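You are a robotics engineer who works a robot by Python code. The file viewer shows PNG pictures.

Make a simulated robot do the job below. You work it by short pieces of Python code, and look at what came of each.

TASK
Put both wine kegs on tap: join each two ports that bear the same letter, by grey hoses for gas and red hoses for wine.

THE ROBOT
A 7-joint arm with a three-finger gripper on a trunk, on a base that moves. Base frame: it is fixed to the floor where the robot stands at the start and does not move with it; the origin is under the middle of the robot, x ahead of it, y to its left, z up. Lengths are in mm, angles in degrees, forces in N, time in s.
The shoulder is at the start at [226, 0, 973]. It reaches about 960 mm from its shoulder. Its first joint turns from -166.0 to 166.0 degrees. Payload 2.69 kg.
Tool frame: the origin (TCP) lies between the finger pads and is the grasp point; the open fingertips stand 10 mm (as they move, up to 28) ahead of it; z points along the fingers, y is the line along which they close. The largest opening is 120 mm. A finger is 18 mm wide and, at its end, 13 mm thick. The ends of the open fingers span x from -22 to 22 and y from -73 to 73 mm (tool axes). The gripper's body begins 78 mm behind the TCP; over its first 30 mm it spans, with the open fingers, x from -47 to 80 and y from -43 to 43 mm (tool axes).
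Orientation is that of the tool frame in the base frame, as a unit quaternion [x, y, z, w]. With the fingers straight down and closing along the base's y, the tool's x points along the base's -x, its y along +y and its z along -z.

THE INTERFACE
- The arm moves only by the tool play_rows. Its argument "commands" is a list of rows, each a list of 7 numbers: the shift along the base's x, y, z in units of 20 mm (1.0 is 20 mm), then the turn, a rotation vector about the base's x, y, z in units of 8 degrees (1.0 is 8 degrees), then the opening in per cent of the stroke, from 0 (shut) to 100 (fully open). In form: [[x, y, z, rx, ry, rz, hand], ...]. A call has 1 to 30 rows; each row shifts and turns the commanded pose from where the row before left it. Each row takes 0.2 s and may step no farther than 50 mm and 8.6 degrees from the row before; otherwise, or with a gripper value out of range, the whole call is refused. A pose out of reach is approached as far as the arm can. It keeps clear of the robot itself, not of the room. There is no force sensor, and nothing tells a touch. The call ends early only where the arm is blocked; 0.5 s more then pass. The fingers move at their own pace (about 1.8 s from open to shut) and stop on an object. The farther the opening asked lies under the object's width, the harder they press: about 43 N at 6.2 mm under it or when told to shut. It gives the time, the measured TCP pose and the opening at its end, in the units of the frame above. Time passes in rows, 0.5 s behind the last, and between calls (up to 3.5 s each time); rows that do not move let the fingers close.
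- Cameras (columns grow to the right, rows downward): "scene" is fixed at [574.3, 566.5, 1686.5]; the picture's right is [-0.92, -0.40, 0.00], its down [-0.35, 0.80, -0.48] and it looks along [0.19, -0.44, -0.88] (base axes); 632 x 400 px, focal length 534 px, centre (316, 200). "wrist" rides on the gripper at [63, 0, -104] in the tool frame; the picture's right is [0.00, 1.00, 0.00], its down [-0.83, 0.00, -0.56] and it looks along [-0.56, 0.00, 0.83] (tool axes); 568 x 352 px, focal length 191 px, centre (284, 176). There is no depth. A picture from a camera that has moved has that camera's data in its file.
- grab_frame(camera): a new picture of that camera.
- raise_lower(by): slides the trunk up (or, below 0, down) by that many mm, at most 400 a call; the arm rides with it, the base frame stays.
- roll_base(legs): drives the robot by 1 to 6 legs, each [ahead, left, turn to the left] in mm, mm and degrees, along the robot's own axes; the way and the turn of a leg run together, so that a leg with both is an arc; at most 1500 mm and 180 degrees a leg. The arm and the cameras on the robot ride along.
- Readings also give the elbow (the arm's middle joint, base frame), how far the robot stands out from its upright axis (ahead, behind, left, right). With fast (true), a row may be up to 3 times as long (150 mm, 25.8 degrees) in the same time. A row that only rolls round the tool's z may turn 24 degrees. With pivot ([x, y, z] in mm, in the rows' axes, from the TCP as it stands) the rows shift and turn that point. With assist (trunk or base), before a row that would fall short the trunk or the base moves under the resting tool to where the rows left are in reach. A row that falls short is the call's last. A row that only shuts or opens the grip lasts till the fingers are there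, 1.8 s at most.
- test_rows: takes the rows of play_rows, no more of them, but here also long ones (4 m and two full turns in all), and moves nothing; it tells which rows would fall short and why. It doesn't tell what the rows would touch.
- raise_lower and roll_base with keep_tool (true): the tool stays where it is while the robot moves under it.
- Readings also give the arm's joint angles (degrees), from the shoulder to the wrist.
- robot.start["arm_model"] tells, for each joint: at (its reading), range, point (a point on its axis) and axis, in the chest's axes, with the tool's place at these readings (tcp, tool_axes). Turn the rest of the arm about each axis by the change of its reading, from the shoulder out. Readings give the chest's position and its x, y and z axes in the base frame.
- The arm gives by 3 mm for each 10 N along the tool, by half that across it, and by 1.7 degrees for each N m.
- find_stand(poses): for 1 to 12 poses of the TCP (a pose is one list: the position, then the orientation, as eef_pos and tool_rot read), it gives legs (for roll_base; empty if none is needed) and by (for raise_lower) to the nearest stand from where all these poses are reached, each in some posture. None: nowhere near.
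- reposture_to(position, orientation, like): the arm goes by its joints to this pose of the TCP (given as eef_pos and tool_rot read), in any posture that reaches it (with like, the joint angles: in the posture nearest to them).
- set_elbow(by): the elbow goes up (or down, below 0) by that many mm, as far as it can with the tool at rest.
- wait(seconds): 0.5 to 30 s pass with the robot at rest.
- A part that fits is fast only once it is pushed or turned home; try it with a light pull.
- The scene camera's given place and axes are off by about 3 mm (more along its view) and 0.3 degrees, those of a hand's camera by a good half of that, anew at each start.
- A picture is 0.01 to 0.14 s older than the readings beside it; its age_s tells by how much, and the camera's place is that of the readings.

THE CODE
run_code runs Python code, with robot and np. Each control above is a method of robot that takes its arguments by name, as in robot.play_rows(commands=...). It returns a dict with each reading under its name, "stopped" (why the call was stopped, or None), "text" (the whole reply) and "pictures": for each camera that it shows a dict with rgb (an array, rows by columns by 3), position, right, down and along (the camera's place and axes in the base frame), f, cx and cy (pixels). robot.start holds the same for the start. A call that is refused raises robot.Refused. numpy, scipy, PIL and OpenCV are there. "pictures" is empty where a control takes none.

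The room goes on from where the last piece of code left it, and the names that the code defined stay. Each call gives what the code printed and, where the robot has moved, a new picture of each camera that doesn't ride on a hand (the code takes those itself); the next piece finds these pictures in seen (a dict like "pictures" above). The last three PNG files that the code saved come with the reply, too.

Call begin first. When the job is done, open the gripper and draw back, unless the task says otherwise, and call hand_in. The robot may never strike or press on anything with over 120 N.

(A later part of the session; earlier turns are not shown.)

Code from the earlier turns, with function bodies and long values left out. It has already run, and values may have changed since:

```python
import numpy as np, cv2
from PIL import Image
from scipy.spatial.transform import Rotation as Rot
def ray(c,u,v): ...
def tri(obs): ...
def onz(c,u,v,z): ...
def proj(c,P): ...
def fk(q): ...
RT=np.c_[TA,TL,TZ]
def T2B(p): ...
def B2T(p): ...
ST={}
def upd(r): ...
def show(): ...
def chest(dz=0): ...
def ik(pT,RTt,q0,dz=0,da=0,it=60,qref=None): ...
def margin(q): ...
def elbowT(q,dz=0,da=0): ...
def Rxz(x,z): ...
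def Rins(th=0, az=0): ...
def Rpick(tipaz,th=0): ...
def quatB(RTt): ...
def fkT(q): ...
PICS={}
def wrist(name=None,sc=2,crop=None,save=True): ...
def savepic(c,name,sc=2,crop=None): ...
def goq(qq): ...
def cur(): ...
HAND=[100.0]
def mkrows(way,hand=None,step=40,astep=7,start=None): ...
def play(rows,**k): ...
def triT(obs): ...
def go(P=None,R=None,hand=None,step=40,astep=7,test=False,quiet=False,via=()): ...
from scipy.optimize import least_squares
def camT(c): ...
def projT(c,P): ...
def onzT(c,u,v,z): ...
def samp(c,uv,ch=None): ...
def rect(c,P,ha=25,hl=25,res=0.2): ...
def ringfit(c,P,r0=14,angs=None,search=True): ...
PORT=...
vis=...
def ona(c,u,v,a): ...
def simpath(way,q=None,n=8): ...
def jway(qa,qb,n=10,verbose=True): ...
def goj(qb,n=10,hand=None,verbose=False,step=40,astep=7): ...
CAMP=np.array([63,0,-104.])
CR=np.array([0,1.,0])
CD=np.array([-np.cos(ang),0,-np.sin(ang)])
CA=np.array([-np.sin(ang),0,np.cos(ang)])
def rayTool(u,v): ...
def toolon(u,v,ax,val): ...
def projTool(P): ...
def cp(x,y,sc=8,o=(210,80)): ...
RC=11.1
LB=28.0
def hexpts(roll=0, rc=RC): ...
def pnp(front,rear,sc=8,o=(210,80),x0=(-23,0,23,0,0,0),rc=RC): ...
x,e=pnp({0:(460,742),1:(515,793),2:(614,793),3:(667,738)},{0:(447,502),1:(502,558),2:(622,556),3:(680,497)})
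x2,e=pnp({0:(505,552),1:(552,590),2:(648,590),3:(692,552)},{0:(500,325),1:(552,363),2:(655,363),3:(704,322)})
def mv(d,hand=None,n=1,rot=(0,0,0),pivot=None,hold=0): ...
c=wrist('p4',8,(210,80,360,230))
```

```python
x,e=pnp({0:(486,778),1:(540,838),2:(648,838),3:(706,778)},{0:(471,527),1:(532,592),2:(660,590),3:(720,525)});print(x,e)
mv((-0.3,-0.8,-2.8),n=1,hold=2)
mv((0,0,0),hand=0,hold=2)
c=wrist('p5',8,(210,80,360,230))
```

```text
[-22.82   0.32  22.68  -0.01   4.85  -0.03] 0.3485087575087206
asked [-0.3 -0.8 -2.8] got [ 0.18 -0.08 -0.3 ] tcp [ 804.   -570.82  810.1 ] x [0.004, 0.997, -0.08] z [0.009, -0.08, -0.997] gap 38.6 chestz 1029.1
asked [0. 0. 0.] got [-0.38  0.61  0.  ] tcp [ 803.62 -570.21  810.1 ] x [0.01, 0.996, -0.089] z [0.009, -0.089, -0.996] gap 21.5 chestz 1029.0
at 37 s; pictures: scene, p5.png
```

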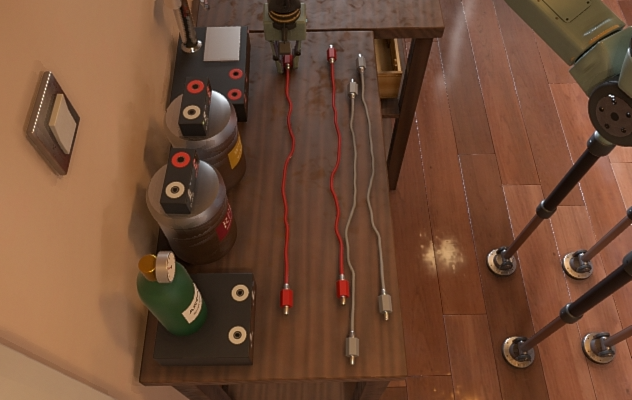

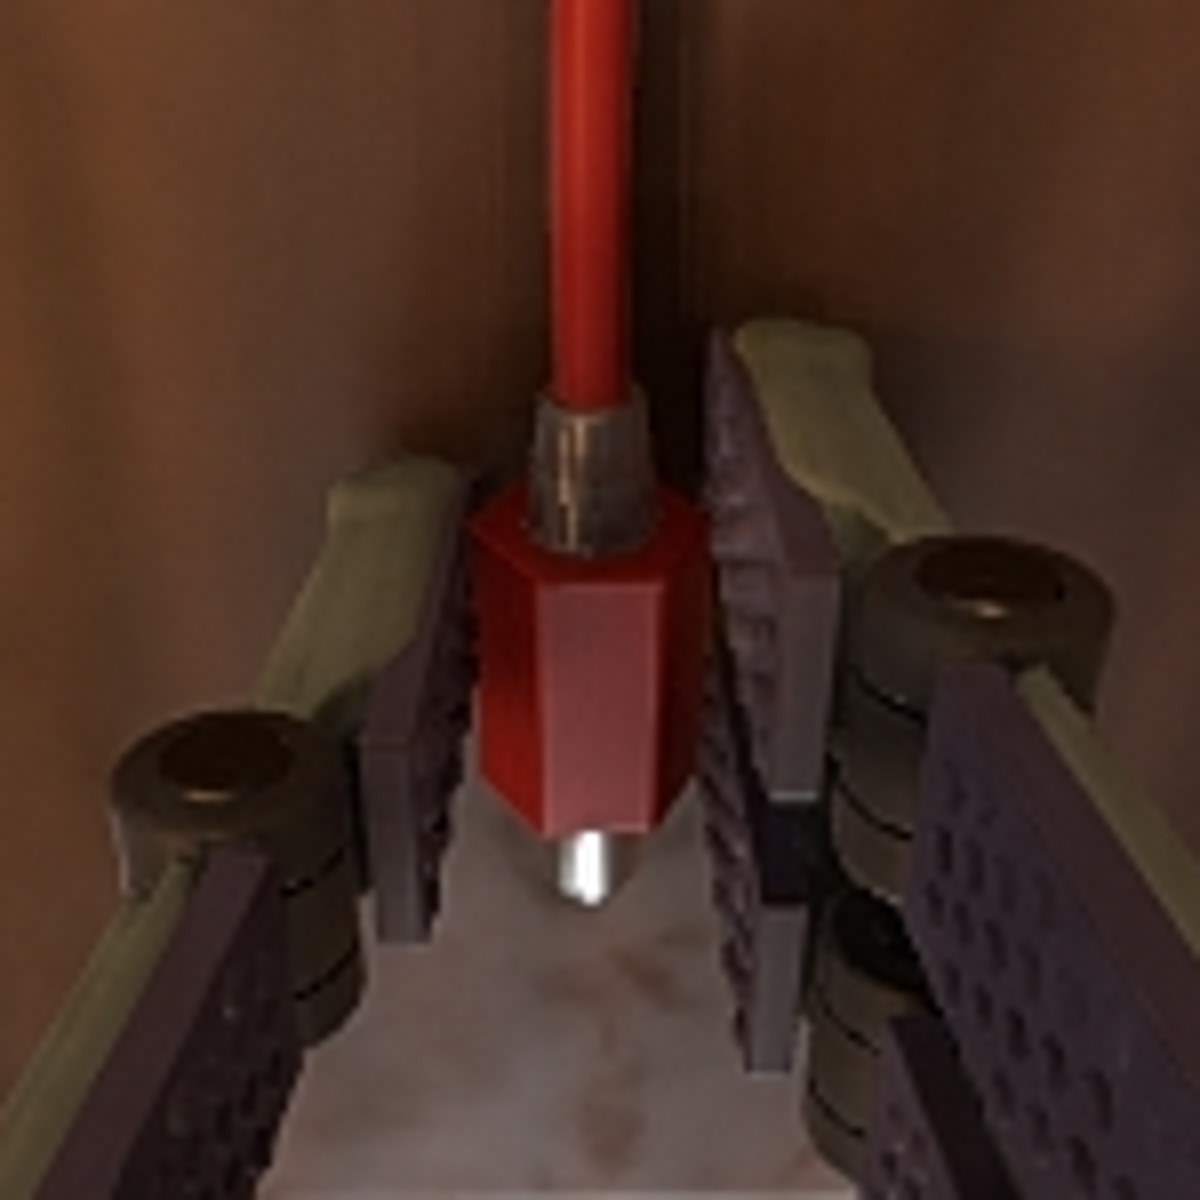

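```python
mv((0,5,30),n=4,hold=3)
upd(robot.wait(seconds=3));print(ST['finger_gap'])
c=wrist('p6',8,(210,80,360,230))
```

```text
asked [ 0.  5. 30.] got [ 0.02  6.58 25.7 ] tcp [ 803.64 -563.63  835.8 ] x [0.005, 0.996, -0.094] z [-0.002, -0.094, -0.996] gap 21.5 chestz 1029.0
21.5
at 42 s; pictures: scene, p6.png
```

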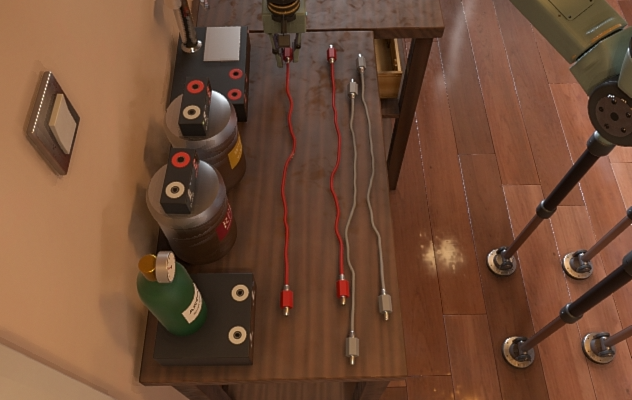

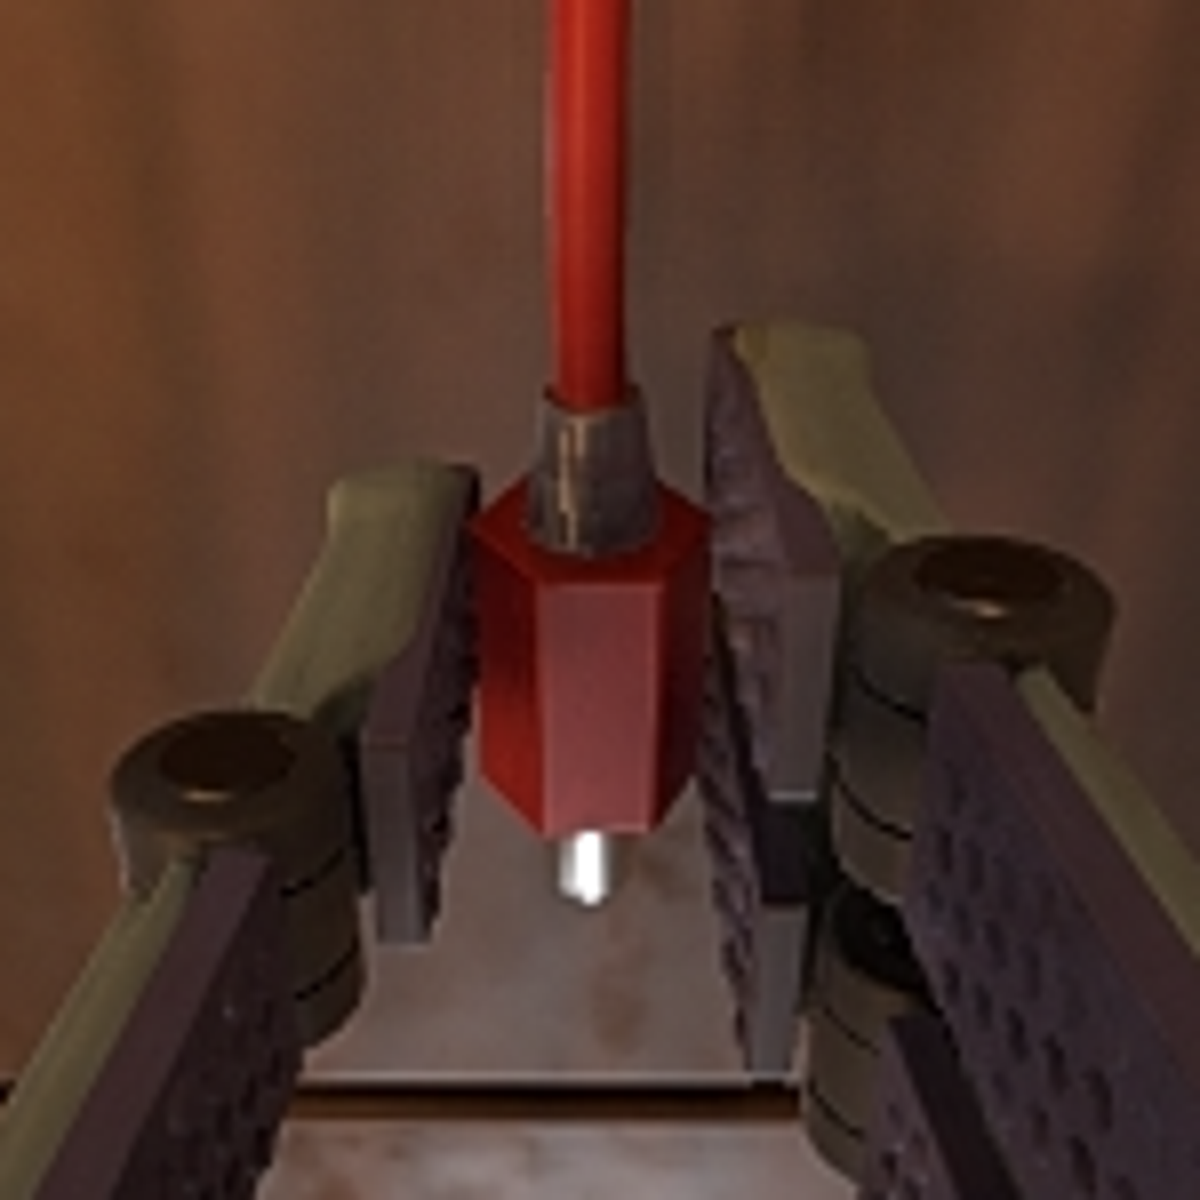

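```python
x,e=pnp({0:(481,775),1:(544,837),2:(651,831),3:(697,768)},{0:(470,528),1:(537,586),2:(664,582),3:(712,516)});print(x,e)
GR=x
go((790,-545,870),Rpick(-90,5),step=20)
qi,e=ik((790,-480,910),Rins(5),[95,90,-95,125,0,-30,-90],qref=np.array([92,92,-98,125,0,-35,-90]));print(qi,e)
w=jway(ST['joint angles'],qi)
```

```text
[-23.19  -0.25  24.06   4.82   4.32   0.24] 0.3265782617324411
t 42.7 tcpT [ 788.28 -548.1   870.8 ] x [0.004, 0.997, -0.083] z [0.001, -0.083, -0.997] gap 21.5 
 q [61.8, 109.2, -104.2, 73.9, -72.2, 83.2, -81.9] elbowT [ 425.29 -544.41 1137.8 ] base [119.3, -222.6, 23.3] chestz 1028.9
[  98.5    80.6  -101.24  124.18  -10.63  -26.08  -91.44] 1.1338336065546938e-15
[  65.  106. -104.   79.  -66.   72.  -83.] [ 799.18 -511.46  838.93] z [0.12, 0.1, -0.99] x [-0.01, 0.99, 0.1] elb [ 412.96 -557.44 1121.97] wr [ 770.5  -535.65 1071.32]
[  69.  103. -104.   84.  -60.   61.  -84.] [ 808.   -473.99  822.37] z [0.25, 0.28, -0.93] x [-0.02, 0.96, 0.28] elb [ 394.54 -571.64 1104.66] wr [ 749.14 -539.42 1040.69]
[  73.  101. -103.   89.  -54.   50.  -85.] [ 816.13 -440.77  820.05] z [0.38, 0.42, -0.82] x [-0.02, 0.89, 0.45] elb [ 374.76 -583.88 1087.18] wr [ 726.24 -540.1  1013.61]
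[  76.   98. -103.   94.  -48.   39.  -86.] [ 823.44 -415.93  829.42] z [0.51, 0.52, -0.68] x [-0.01, 0.8, 0.6] elb [ 353.84 -594.05 1069.55] wr [ 702.3  -537.84  990.28]
[  80.   95. -103.   99.  -41.   29.  -87.] [ 829.18 -402.26  846.69] z [0.64, 0.55, -0.53] x [-0.0, 0.69, 0.72] elb [ 332.02 -602.02 1051.83] wr [ 677.76 -532.92  970.83]
[  84.   92. -102.  104.  -35.   18.  -88.] [ 832.15 -400.8   867.42] z [0.76, 0.53, -0.37] x [0.01, 0.56, 0.83] elb [ 309.55 -607.72 1034.05] wr [ 652.96 -525.64  955.29]
[  87.   89. -102.  109.  -29.    7.  -89.] [ 830.89 -410.77  887.23] z [0.86, 0.45, -0.24] x [0.03, 0.43, 0.9] elb [ 286.7  -611.1  1016.26] wr [ 628.2  -516.36  943.64]
[  91.   86. -102.  114.  -23.   -4.  -90.] [ 824.05 -429.76  902.4 ] z [0.94, 0.32, -0.14] x [0.05, 0.29, 0.96] elb [ 263.72 -612.13  998.5 ] wr [ 603.65 -505.44  935.75]
[  95.   83. -102.  119.  -17.  -15.  -90.] [ 810.61 -454.23  910.37] z [0.98, 0.17, -0.09] x [0.07, 0.14, 0.99] elb [ 240.88 -610.82  980.81] wr [ 579.41 -493.23  931.45]
[  98.   81. -101.  124.  -11.  -26.  -91.] [ 790.03 -480.02  909.98] z [1.0, -0.0, -0.09] x [0.09, 0.0, 1.0] elb [ 218.43 -607.21  963.24] wr [ 555.52 -480.07  930.47]
at 43 s; pictures: scene
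```

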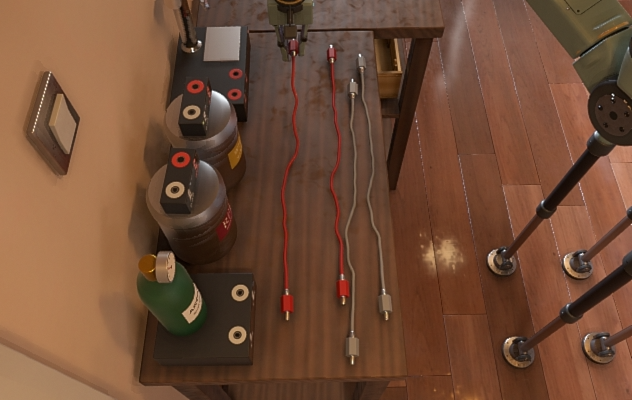

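```python
def qmid(P,qg):
    qg=np.array(qg,float);qg[5]=0
    def res(x):
        q=qg.copy();q[:4]=x
        return np.r_[(fkT(q)[0]-np.array(P,float)),0.05*(x-qg[:4])]
    f=least_squares(res,qg[:4]);q=qg.copy();q[:4]=f.x;return q
def jpath(qs,Ps=None,n=6,verbose=True):
    # joint interpolation; the first four joints are corrected so that the TCP runs on straight lines
    way=[]
    for k in range(len(qs)-1):
        qa_,qb_=np.array(qs[k],float),np.array(qs[k+1],float);Pa=fkT(qa_)[0];Pb=fkT(qb_)[0]
        for t in np.linspace(0,1,n+1)[1:]:
            qg=qa_+(qb_-qa_)*t;P=Pa+(Pb-Pa)*t
            def res(x):
                q=qg.copy();q[:4]=x
                return np.r_[(fkT(q)[0]-P),0.05*(x-qg[:4])]
            q=qg.copy();q[:4]=least_squares(res,qg[:4]).x
            P_,R_,pts=fkT(q);way.append((P_,R_))
            if verbose: print(np.round(q),np.round(P_),'z',np.round(R_[:,2],2).tolist(),'x',np.round(R_[:,0],2).tolist(),'elb',np.round(pts[3]),'wr',np.round(pts[5]))
    return way
qi,e=ik((820,-460,920),Rins(5),qi,qref=np.array([88,92,-98,120,0,-35,-90]));print(qi)
qm=qmid((815,-480,930),[90,92,-100,110,-15,0,-89]);print(qm)
w=jpath([ST['joint angles'],qm],n=8)+jpath([qm,qi],n=4)
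rows=mkrows(w,step=25,astep=6);print(len(rows),robot.test_rows(commands=rows[:30])['text'])
```

```text
[ 92.16  82.22 -99.95 122.04  -9.18 -29.94 -90.26]
[  94.29   92.7  -100.26  112.01  -15.      0.    -89.  ]
[  68.  110. -103.   79.  -65.   73.  -83.] [ 792. -540.  878.] z [0.16, 0.06, -0.99] x [0.03, 1.0, 0.06] elb [ 396. -558. 1146.] wr [ 755. -553. 1110.]
[  74.  110. -101.   84.  -58.   62.  -84.] [ 796. -531.  885.] z [0.32, 0.2, -0.93] x [0.05, 0.97, 0.22] elb [ 362. -574. 1144.] wr [ 721. -577. 1104.]
[  80.  108. -100.   88.  -51.   52.  -85.] [ 799. -523.  893.] z [0.47, 0.31, -0.83] x [0.08, 0.92, 0.39] elb [ 330. -587. 1133.] wr [ 688. -596. 1087.]
[  85.  105. -100.   93.  -44.   42.  -85.] [ 802. -514.  900.] z [0.61, 0.39, -0.69] x [0.09, 0.83, 0.55] elb [ 301. -598. 1117.] wr [ 659. -607. 1062.]
[  89.  102. -100.   98.  -36.   31.  -86.] [ 805. -506.  908.] z [0.73, 0.43, -0.54] x [0.1, 0.71, 0.7] elb [ 278. -606. 1097.] wr [ 634. -606. 1034.]
[  92.   99. -100.  102.  -29.   21.  -87.] [ 809. -497.  915.] z [0.82, 0.41, -0.39] x [0.11, 0.57, 0.82] elb [ 260. -610. 1077.] wr [ 615. -594. 1008.]
[  94.   96. -100.  107.  -22.   10.  -88.] [ 812. -489.  923.] z [0.89, 0.36, -0.27] x [0.11, 0.42, 0.9] elb [ 249. -613. 1057.] wr [ 602. -573.  986.]
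[  94.   93. -100.  112.  -15.    0.  -89.] [ 815. -480.  930.] z [0.94, 0.28, -0.18] x [0.11, 0.26, 0.96] elb [ 244. -614. 1040.] wr [ 593. -546.  973.]
[  94.   90. -100.  115.  -14.   -7.  -89.] [ 816. -475.  927.] z [0.97, 0.22, -0.14] x [0.1, 0.19, 0.98] elb [ 244. -614. 1023.] wr [ 589. -526.  961.]
[  94.   87. -100.  118.  -12.  -15.  -90.] [ 818. -470.  925.] z [0.98, 0.14, -0.11] x [0.1, 0.13, 0.99] elb [ 246. -613. 1007.] wr [ 586. -504.  952.]
[  93.   85. -100.  120.  -11.  -22.  -90.] [ 819. -465.  922.] z [0.99, 0.07, -0.1] x [0.09, 0.06, 0.99] elb [ 250. -612.  990.] wr [ 585. -482.  945.]
[  92.   82. -100.  122.   -9.  -30.  -90.] [ 820. -460.  920.] z [1.0, -0.0, -0.09] x [0.09, 0.0, 1.0] elb [ 258. -610.  974.] wr [ 586. -460.  940.]
27 every row is in reach
at 43 s; pictures: scene
```

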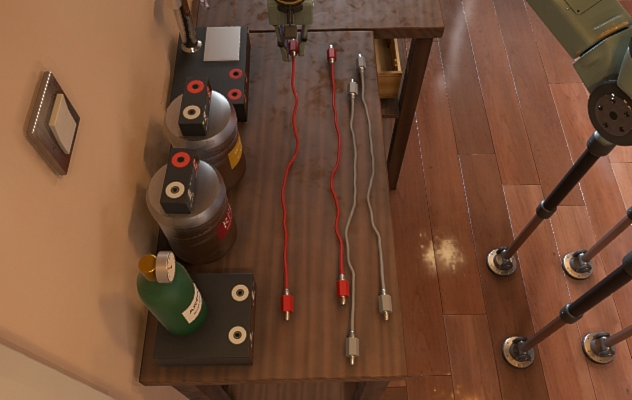

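```python
r=play(rows);show()
c=wrist('i1',3)
def scene(name,sc=3,crop=None):
    c=robot.grab_frame(camera='scene')['pictures']['scene'];PICS[name]=c;savepic(c,name,sc,crop);return c
scene('s1',4,(130,0,450,400));
```

```text
t 48.6 tcpT [ 820.52 -460.82  918.1 ] x [0.087, 0.006, 0.996] z [0.996, -0.002, -0.087] gap 21.5 
 q [83.5, 107.7, -116.6, 121.7, -32.1, -40.3, -45.3] elbowT [ 307.87 -597.01 1125.4 ] base [119.3, -222.7, 23.3] chestz 1032.1
at 49 s; pictures: scene, i1.png, s1.png
```

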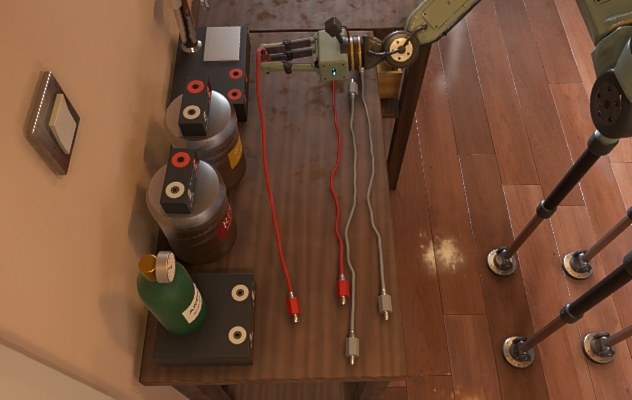

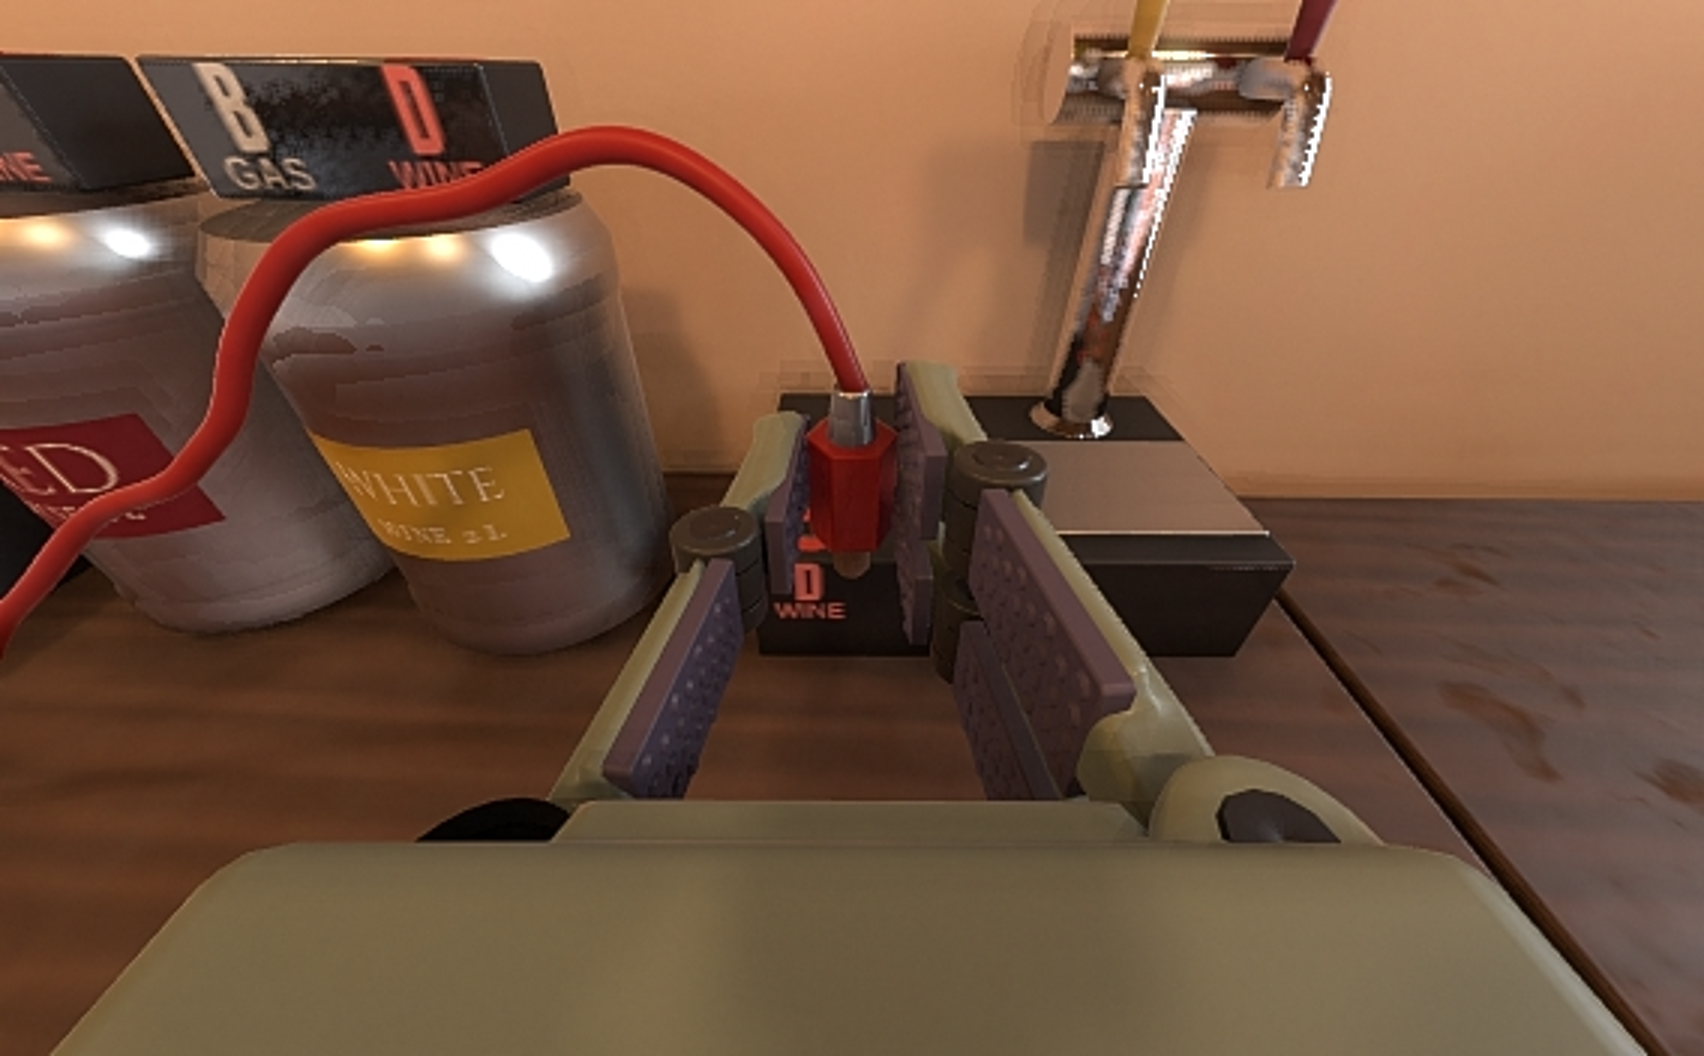

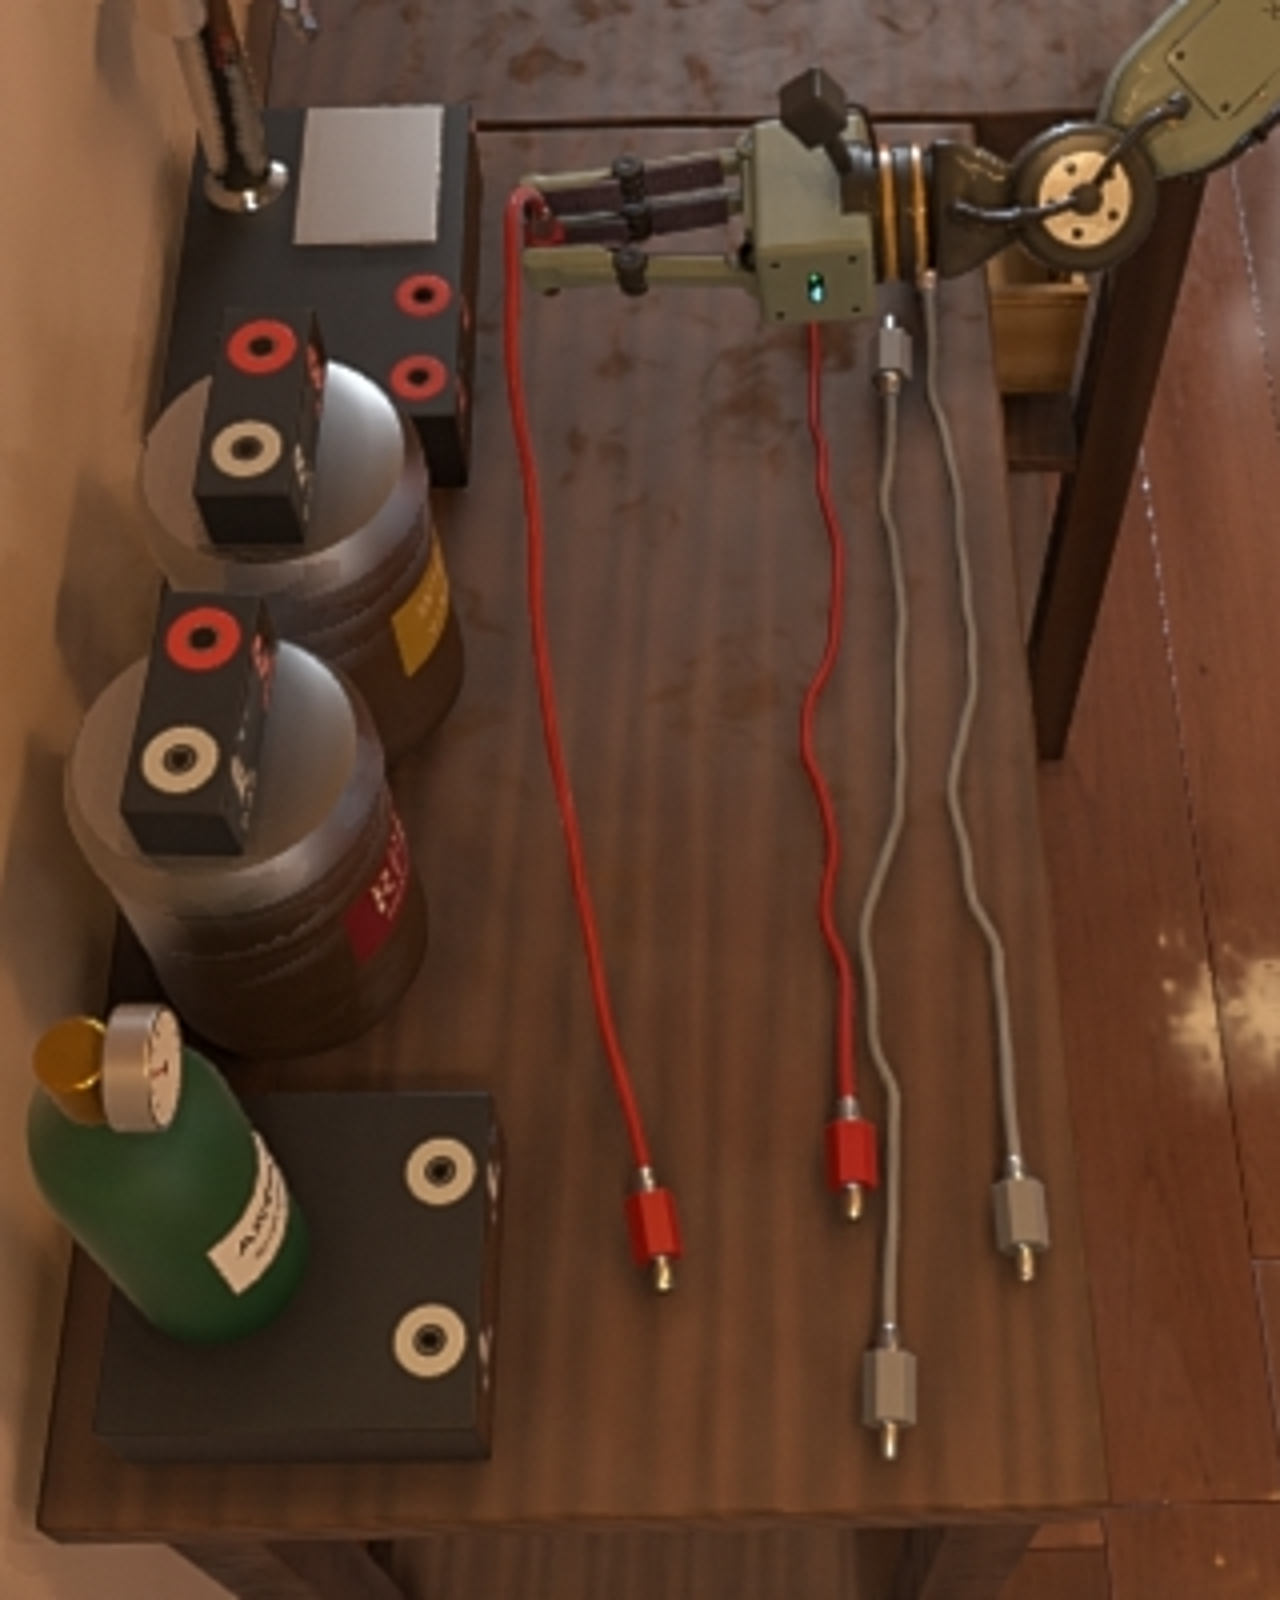

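```python
go((888.6,-443.3,890),Rins(4.5),step=15,via=[((870,-445,905),Rins(4.5))])
c=wrist('i2',8,(210,100,360,250));scene('s2',10,(195,35,295,125));
```

```text
t 50.8 tcpT [ 887.84 -440.95  891.8 ] x [0.079, -0.003, 0.997] z [0.997, -0.001, -0.079] gap 21.5 
 q [72.2, 102.4, -118.6, 110.5, -30.9, -40.9, -45.9] elbowT [ 374.26 -585.72 1094.1 ] base [119.3, -222.6, 23.3] chestz 1032.0
at 51 s; pictures: scene, i2.png, s2.png
```

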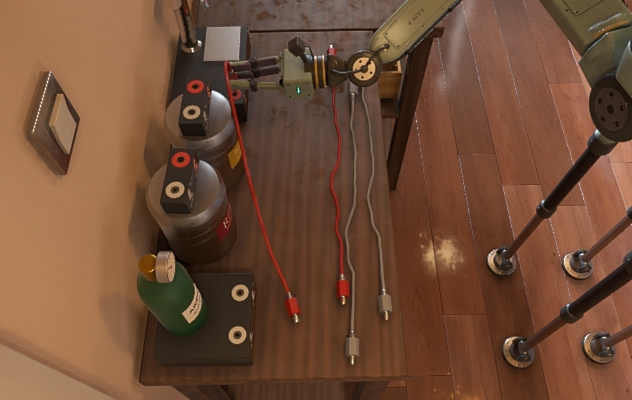

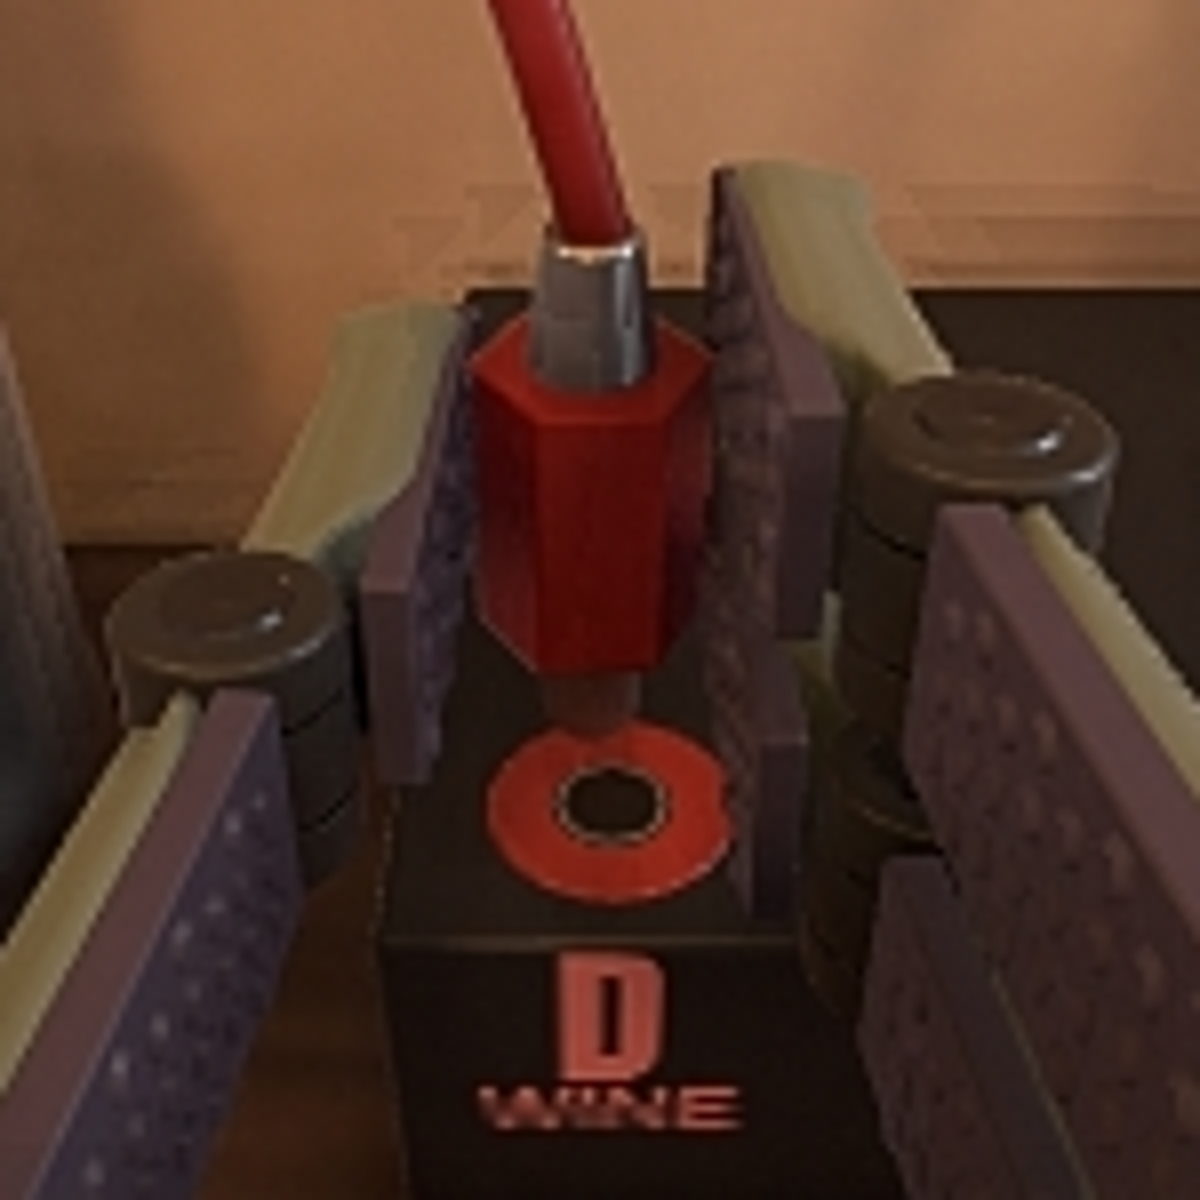

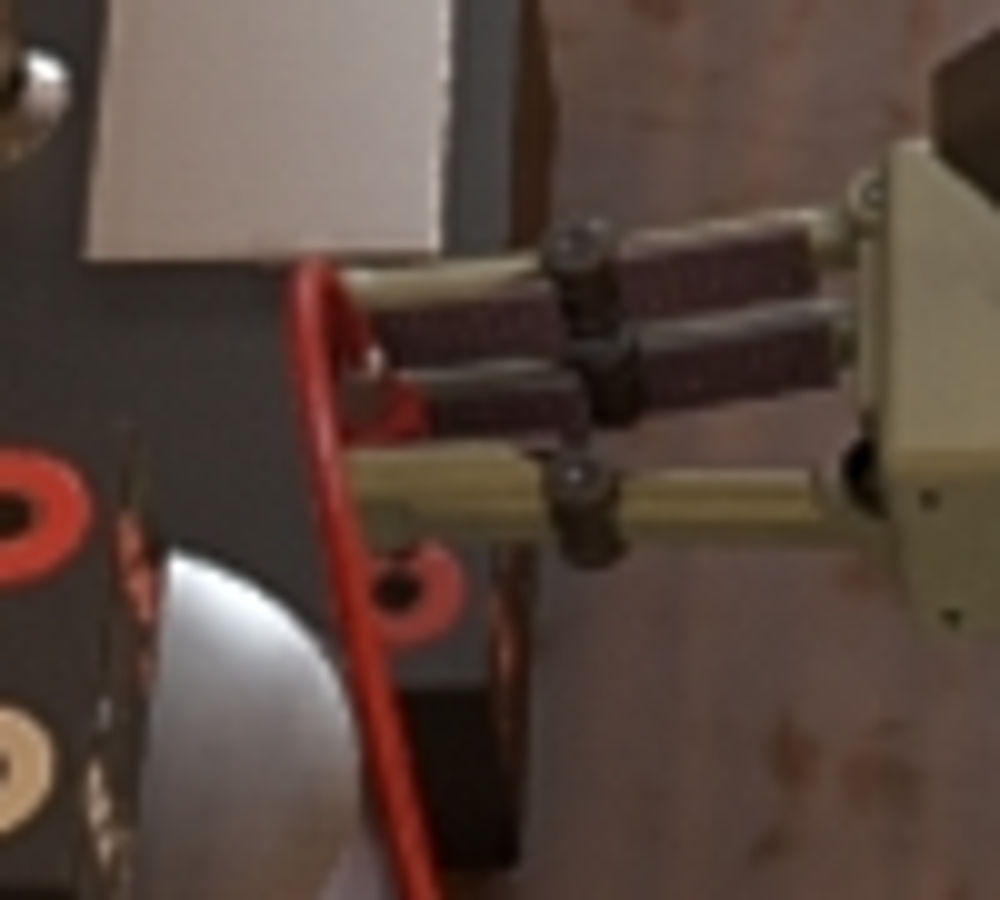

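```python
def port_from(c,P,rtrue=14.12,angs=range(40,325,5)):
    f=ringfit(c,P,angs=list(angs))
    if f is None: return None
    o=B2T(c['position']);Q=o+(f[0]-o)*rtrue/f[1]
    print('ring on z',f[0],'r',round(f[1],2),'n',f[2],'sd',round(f[3],2),'-> by size',Q)
    return f[0],Q
def plugT(c,x,s=0):
    R=c['R']@Rot.from_rotvec(np.radians(x[3:])).as_matrix()
    return c['tcp']+c['R']@x[:3]+R[:,0]*s,R[:,0]
def overlay(c,name,x=None,P=None,sc=8,crop=(210,100,360,250),enh=1.0):
    im=np.array(Image.fromarray(c['rgb']).crop(crop).resize(((crop[2]-crop[0])*sc,(crop[3]-crop[1])*sc),Image.BICUBIC))
    if enh!=1: im=(255*(im/255.)**enh).astype(np.uint8)
    def dr(uv,col):
        for u,v in uv: cv2.circle(im,(int(round((u-crop[0])*sc)),int(round((v-crop[1])*sc))),1,col,-1)
    th=np.radians(np.arange(0,360,12))
    if x is not None:
        R=Rot.from_rotvec(np.radians(x[3:])).as_matrix();f,r=hexpts()
        for M in (f,r):
            for k in range(6): dr(projTool(x[:3]+np.linspace(M[k],M[(k+1)%6],6)@R.T),(0,255,255))
        dr(projTool(x[:3]+np.stack([0*th-15,5*np.cos(th),5*np.sin(th)],-1)@R.T),(0,255,0))
    if P is not None:
        for rr in (14,5.5): dr(projT(c,P+np.stack([rr*np.cos(th),rr*np.sin(th),0*th],-1)),(255,255,0))
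    Image.fromarray(im).save(name+'.png')
c=PICS['i2']
Pz,Q=port_from(c,(909.7,-443.3,838))
o=(210,100)
x,e=pnp({0:(480,612),1:(541,677),2:(655,670),3:(700,603)},{0:(470,366),1:(535,424),2:(665,420),3:(714,356)},o=o);print(x,e)
print('face',plugT(c,x),'tip',plugT(c,x,-15)[0])
overlay(c,'ov',x,Pz,sc=12,crop=(245,125,335,225),enh=0.7)
```

```text
ring on z [ 910.38 -443.21  838.  ] r 14.06 n 57 sd 0.36 -> by size [ 910.93 -443.22  837.44]
[-22.2   -0.14  23.08   4.35   5.23   0.08] 0.20695446507973306
face (array([ 909.09, -440.77,  867.85]), array([-0.01, -0.01,  1.  ])) tip [ 909.27 -440.66  852.85]
at 51 s; pictures: ov.png
```

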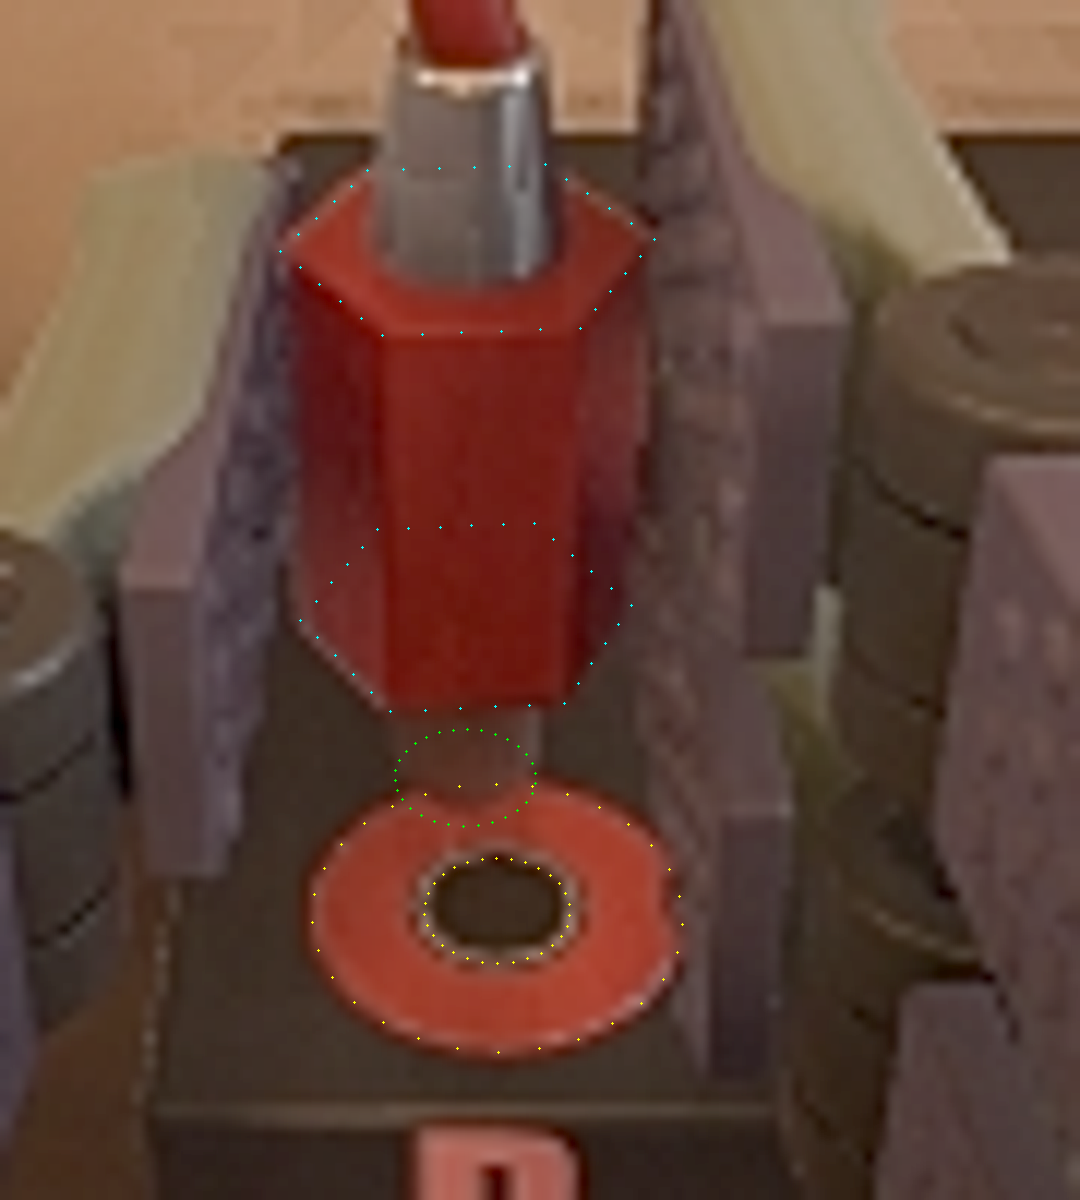

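```python
GR=x
def align(port,name,z=None,show_=True):
    c=wrist(name,save=False);PICS[name]=c
    f=port_from(c,port)
    tip=plugT(c,GR,-15)[0]
    print('tip',tip,'axis',plugT(c,GR)[1],'port-tip',None if f is None else f[0]-tip)
    overlay(c,name,GR,None if f is None else f[0],sc=10,crop=(245,125,335,225),enh=0.7)
    return None if f is None else f[0]-tip
mv((1.1,-2.5,-11),n=3,hold=2)
d=align((910.4,-443.2,838),'i3')
```

```text
asked [  1.1  -2.5 -11. ] got [  0.32  -3.66 -12.1 ] tcp [ 888.16 -444.61  879.7 ] x [0.078, -0.002, 0.997] z [0.997, 0.005, -0.078] gap 21.5 chestz 1032.0
ring on z [ 910.39 -444.17  838.  ] r 14.21 n 34 sd 0.18 -> by size [ 909.64 -444.18  838.7 ]
tip [ 909.64 -444.2   840.78] axis [-0.01 -0.01  1.  ] port-tip [ 0.75  0.03 -2.78]
at 53 s; pictures: scene, i3.png
```

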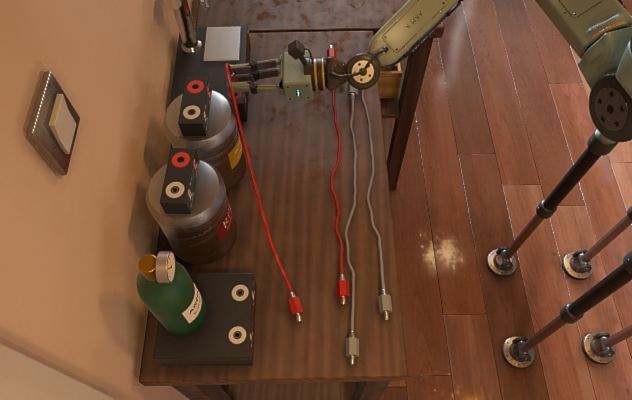

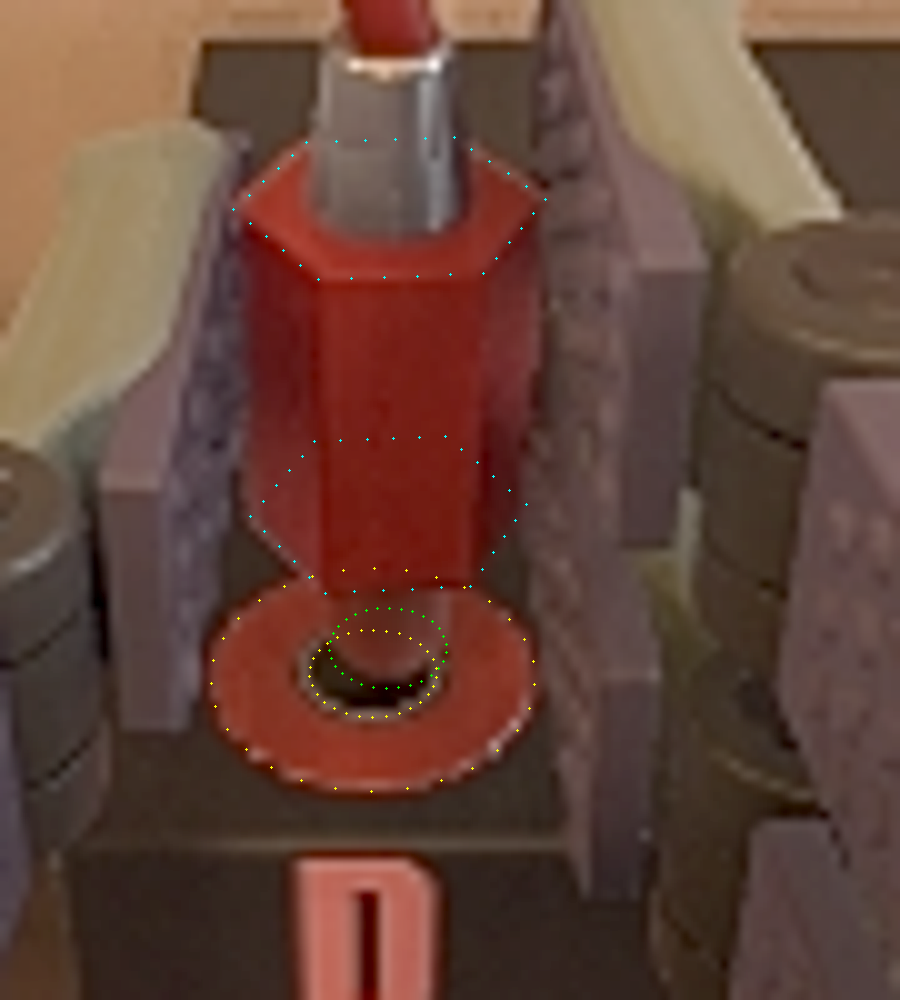

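```python
for n in ['w1','k1a','tapa','p2','p4','i2','i3']:
    c=PICS[n];k=camT(c);R=c['R']
    print(n,R.T@(k['position']-c['tcp']),np.round(R.T@k['right'],4).tolist(),np.round(R.T@k['along'],4).tolist())
def nominal(c):
    if 'orig' not in c: c['orig']={k:c[k] for k in('position','right','down','along')}
    R=RT@c['R'];c['position']=T2B(c['tcp'])+R@CAMP;c['right']=R@CR;c['down']=R@CD;c['along']=R@CA;return c
for n,c in PICS.items():
    if 'tcp' in c: nominal(c)
_wrist=wrist
def wrist(name=None,sc=2,crop=None,save=True): return nominal(_wrist(name,sc,crop,save))
for n in ('i2','i3'):
    c=PICS[n];f=port_from(c,(910,-443,838));print(plugT(c,GR,-15)[0])
for n in PORT:
    for pn in vis[n][1:]:
        print(n,pn,end=' ');port_from(PICS[pn],np.array(PORT[n])+[0,0,3 if n[0]!='k' else 1.5],angs=range(0,360,6))
```

```text
w1 [  63.22    1.6  -102.33] [0.0027, 1.0, 0.005] [-0.5567, -0.0026, 0.8308]
k1a [  63.81   -1.6  -104.59] [0.0041, 1.0, -0.0028] [-0.5561, 0.0045, 0.831]
tapa [  64.4     0.63 -104.31] [0.0053, 0.9999, 0.0025] [-0.5567, 0.0008, 0.8307]
p2 [  64.28    1.26 -104.55] [0.0044, 0.9999, 0.0014] [-0.5557, 0.0014, 0.8314]
p4 [  63.66   -0.71 -104.14] [0.005, 1.0, 0.0005] [-0.5557, 0.0023, 0.8314]
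i2 [  62.92    0.13 -104.77] [0.0054, 0.9999, 0.0042] [-0.5552, -0.0004, 0.8317]
i3 [  63.84    0.55 -103.77] [0.0049, 1.0, -0.0016] [-0.5577, 0.004, 0.8301]
ring on z [ 910.68 -443.    838.  ] r 14.02 n 57 sd 0.36 -> by size [ 911.54 -443.02  837.12]
[ 909.27 -440.66  852.85]
ring on z [ 909.48 -442.93  838.  ] r 14.14 n 34 sd 0.18 -> by size [ 909.31 -442.93  838.16]
[ 909.64 -444.2   840.78]
gA w1 ring on z [878.7  50.5 837. ] r 14.16 n 60 sd 0.16 -> by size [878.22  49.83 838.02]
gA k2a ring on z [880.96  52.58 837.  ] r 14.11 n 60 sd 0.17 -> by size [881.01  52.75 836.87]
gA gasa ring on z [882.47  47.64 837.  ] r 14.32 n 60 sd 0.13 -> by size [880.09  47.21 838.84]
gB w1 ring on z [877.6  -20.09 837.  ] r 14.14 n 60 sd 0.16 -> by size [877.3  -20.4  837.65]
gB k2a ring on z [880.05 -18.4  837.  ] r 14.1 n 60 sd 0.14 -> by size [880.16 -18.09 836.68]
gB gasa ring on z [880.95 -23.72 837.  ] r 14.32 n 60 sd 0.16 -> by size [878.58 -23.18 838.84]
kA w1 ring on z [ 961.62 -131.48  989.5 ] r 14.14 n 60 sd 0.21 -> by size [ 961.31 -131.56  989.78]
kA k1a ring on z [ 963.67 -132.78  989.5 ] r 14.18 n 60 sd 0.13 -> by size [ 962.94 -132.89  990.01]
kA k2a ring on z [ 965.77 -128.78  989.5 ] r 14.27 n 60 sd 0.22 -> by size [ 963.82 -130.62  990.89]
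kC w1 ring on z [ 958.12 -185.9   989.5 ] r 14.15 n 60 sd 0.14 -> by size [ 957.53 -185.93  990.03]
kC k1a ring on z [ 960.11 -187.18  989.5 ] r 14.14 n 60 sd 0.13 -> by size [ 959.9  -187.15  989.65]
kB k2a ring on z [ 953.61 -277.82  989.5 ] r 14.22 n 60 sd 0.14 -> by size [ 952.42 -278.    990.41]
kD k2a ring on z [ 951.96 -332.6   989.5 ] r 14.19 n 60 sd 0.12 -> by size [ 951.12 -332.46  990.15]
tD k1a ring on z [ 909.22 -443.38  838.  ] r 13.9 n 53 sd 0.13 -> by size [ 911.26 -447.89  833.54]
tD k2a ring on z [ 910.82 -443.59  838.  ] r 14.06 n 60 sd 0.11 -> by size [ 911.4  -444.21  836.73]
tD tapa ring on z [ 910.19 -443.16  838.  ] r 14.09 n 60 sd 0.12 -> by size [ 910.54 -443.1   837.75]
tC w1 ring on z [ 906.37 -498.51  838.  ] r 13.96 n 60 sd 0.12 -> by size [ 908.71 -501.98  833.62]
tC k1a ring on z [ 909.45 -498.09  838.  ] r 13.76 n 60 sd 0.13 -> by size [ 912.86 -507.01  830.6 ]
tC tapa ring on z [ 909.93 -498.45  838.  ] r 14.07 n 60 sd 0.15 -> by size [ 910.55 -498.54  837.56]
at 53 s; pictures: none, as the robot has not moved
```

```python
mv((0,1.2,-1),n=1,hold=2)
d=align((910,-443,838),'i4')
```

```text
asked [ 0.   1.2 -1. ] got [ 0.27  1.08 -0.7 ] tcp [ 888.43 -443.53  879.  ] x [0.078, -0.002, 0.997] z [0.997, 0.005, -0.078] gap 21.5 chestz 1032.0
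ring on z [ 910.46 -443.13  838.  ] r 14.38 n 28 sd 0.19 -> by size [ 908.27 -443.14  840.03]
tip [ 909.91 -443.11  840.08] axis [-0.01 -0.01  1.  ] port-tip [ 0.55 -0.01 -2.08]
at 56 s; pictures: scene, i4.png
```

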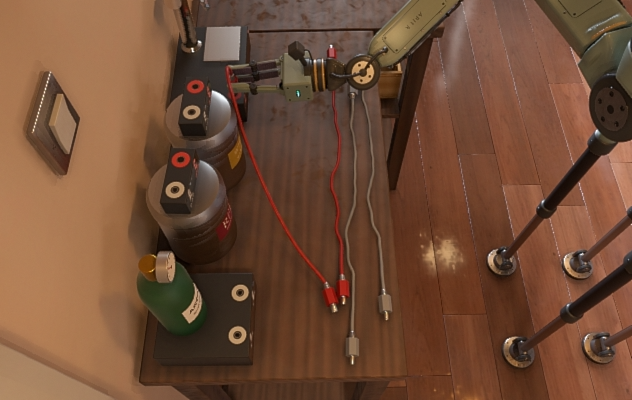

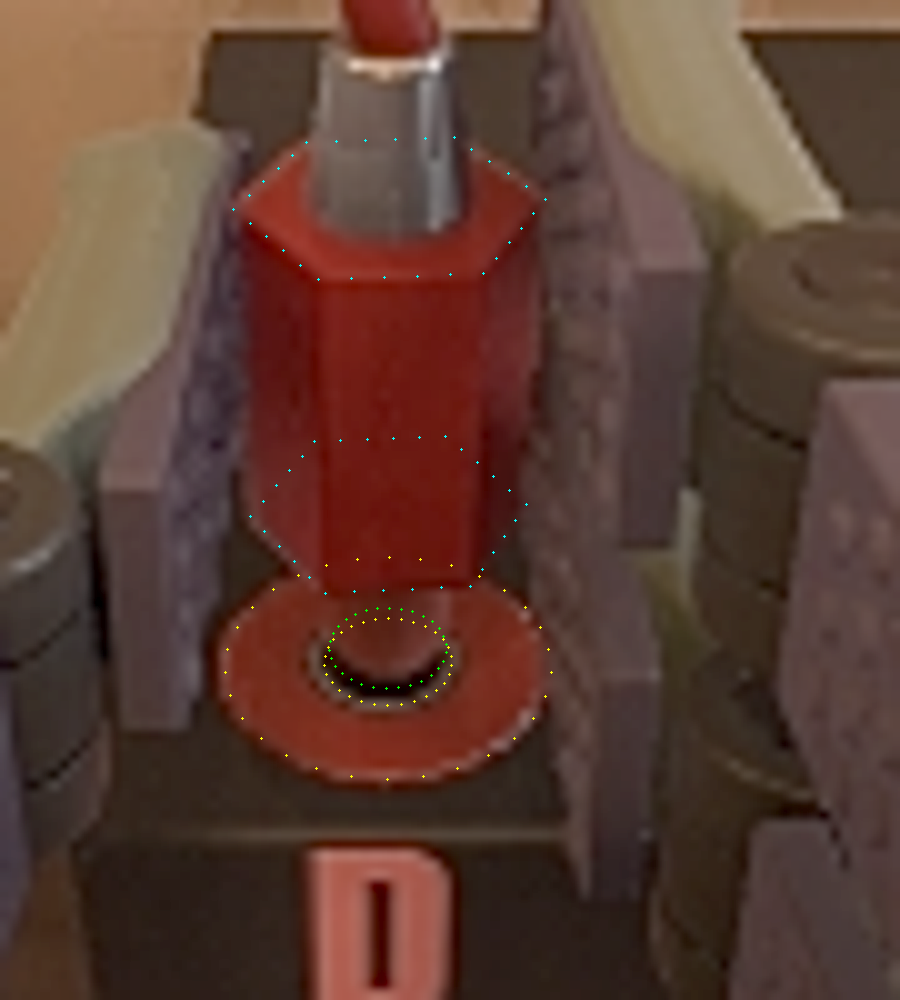

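```python
mv((0,0,-8),n=4,hold=2)
d=align((910,-443,838),'i5')
```

```text
asked [ 0.  0. -8.] got [ 1.79  0.07 -7.1 ] tcp [ 890.22 -443.46  871.9 ] x [0.073, -0.003, 0.997] z [0.997, 0.003, -0.073] gap 21.5 chestz 1032.1
ring on z [ 910.32 -443.26  838.  ] r 14.3 n 23 sd 0.19 -> by size [ 908.86 -443.27  839.28]
tip [ 911.88 -443.06  833.08] axis [-0.02 -0.01  1.  ] port-tip [-1.56 -0.2   4.92]
at 57 s; pictures: scene, i5.png
```

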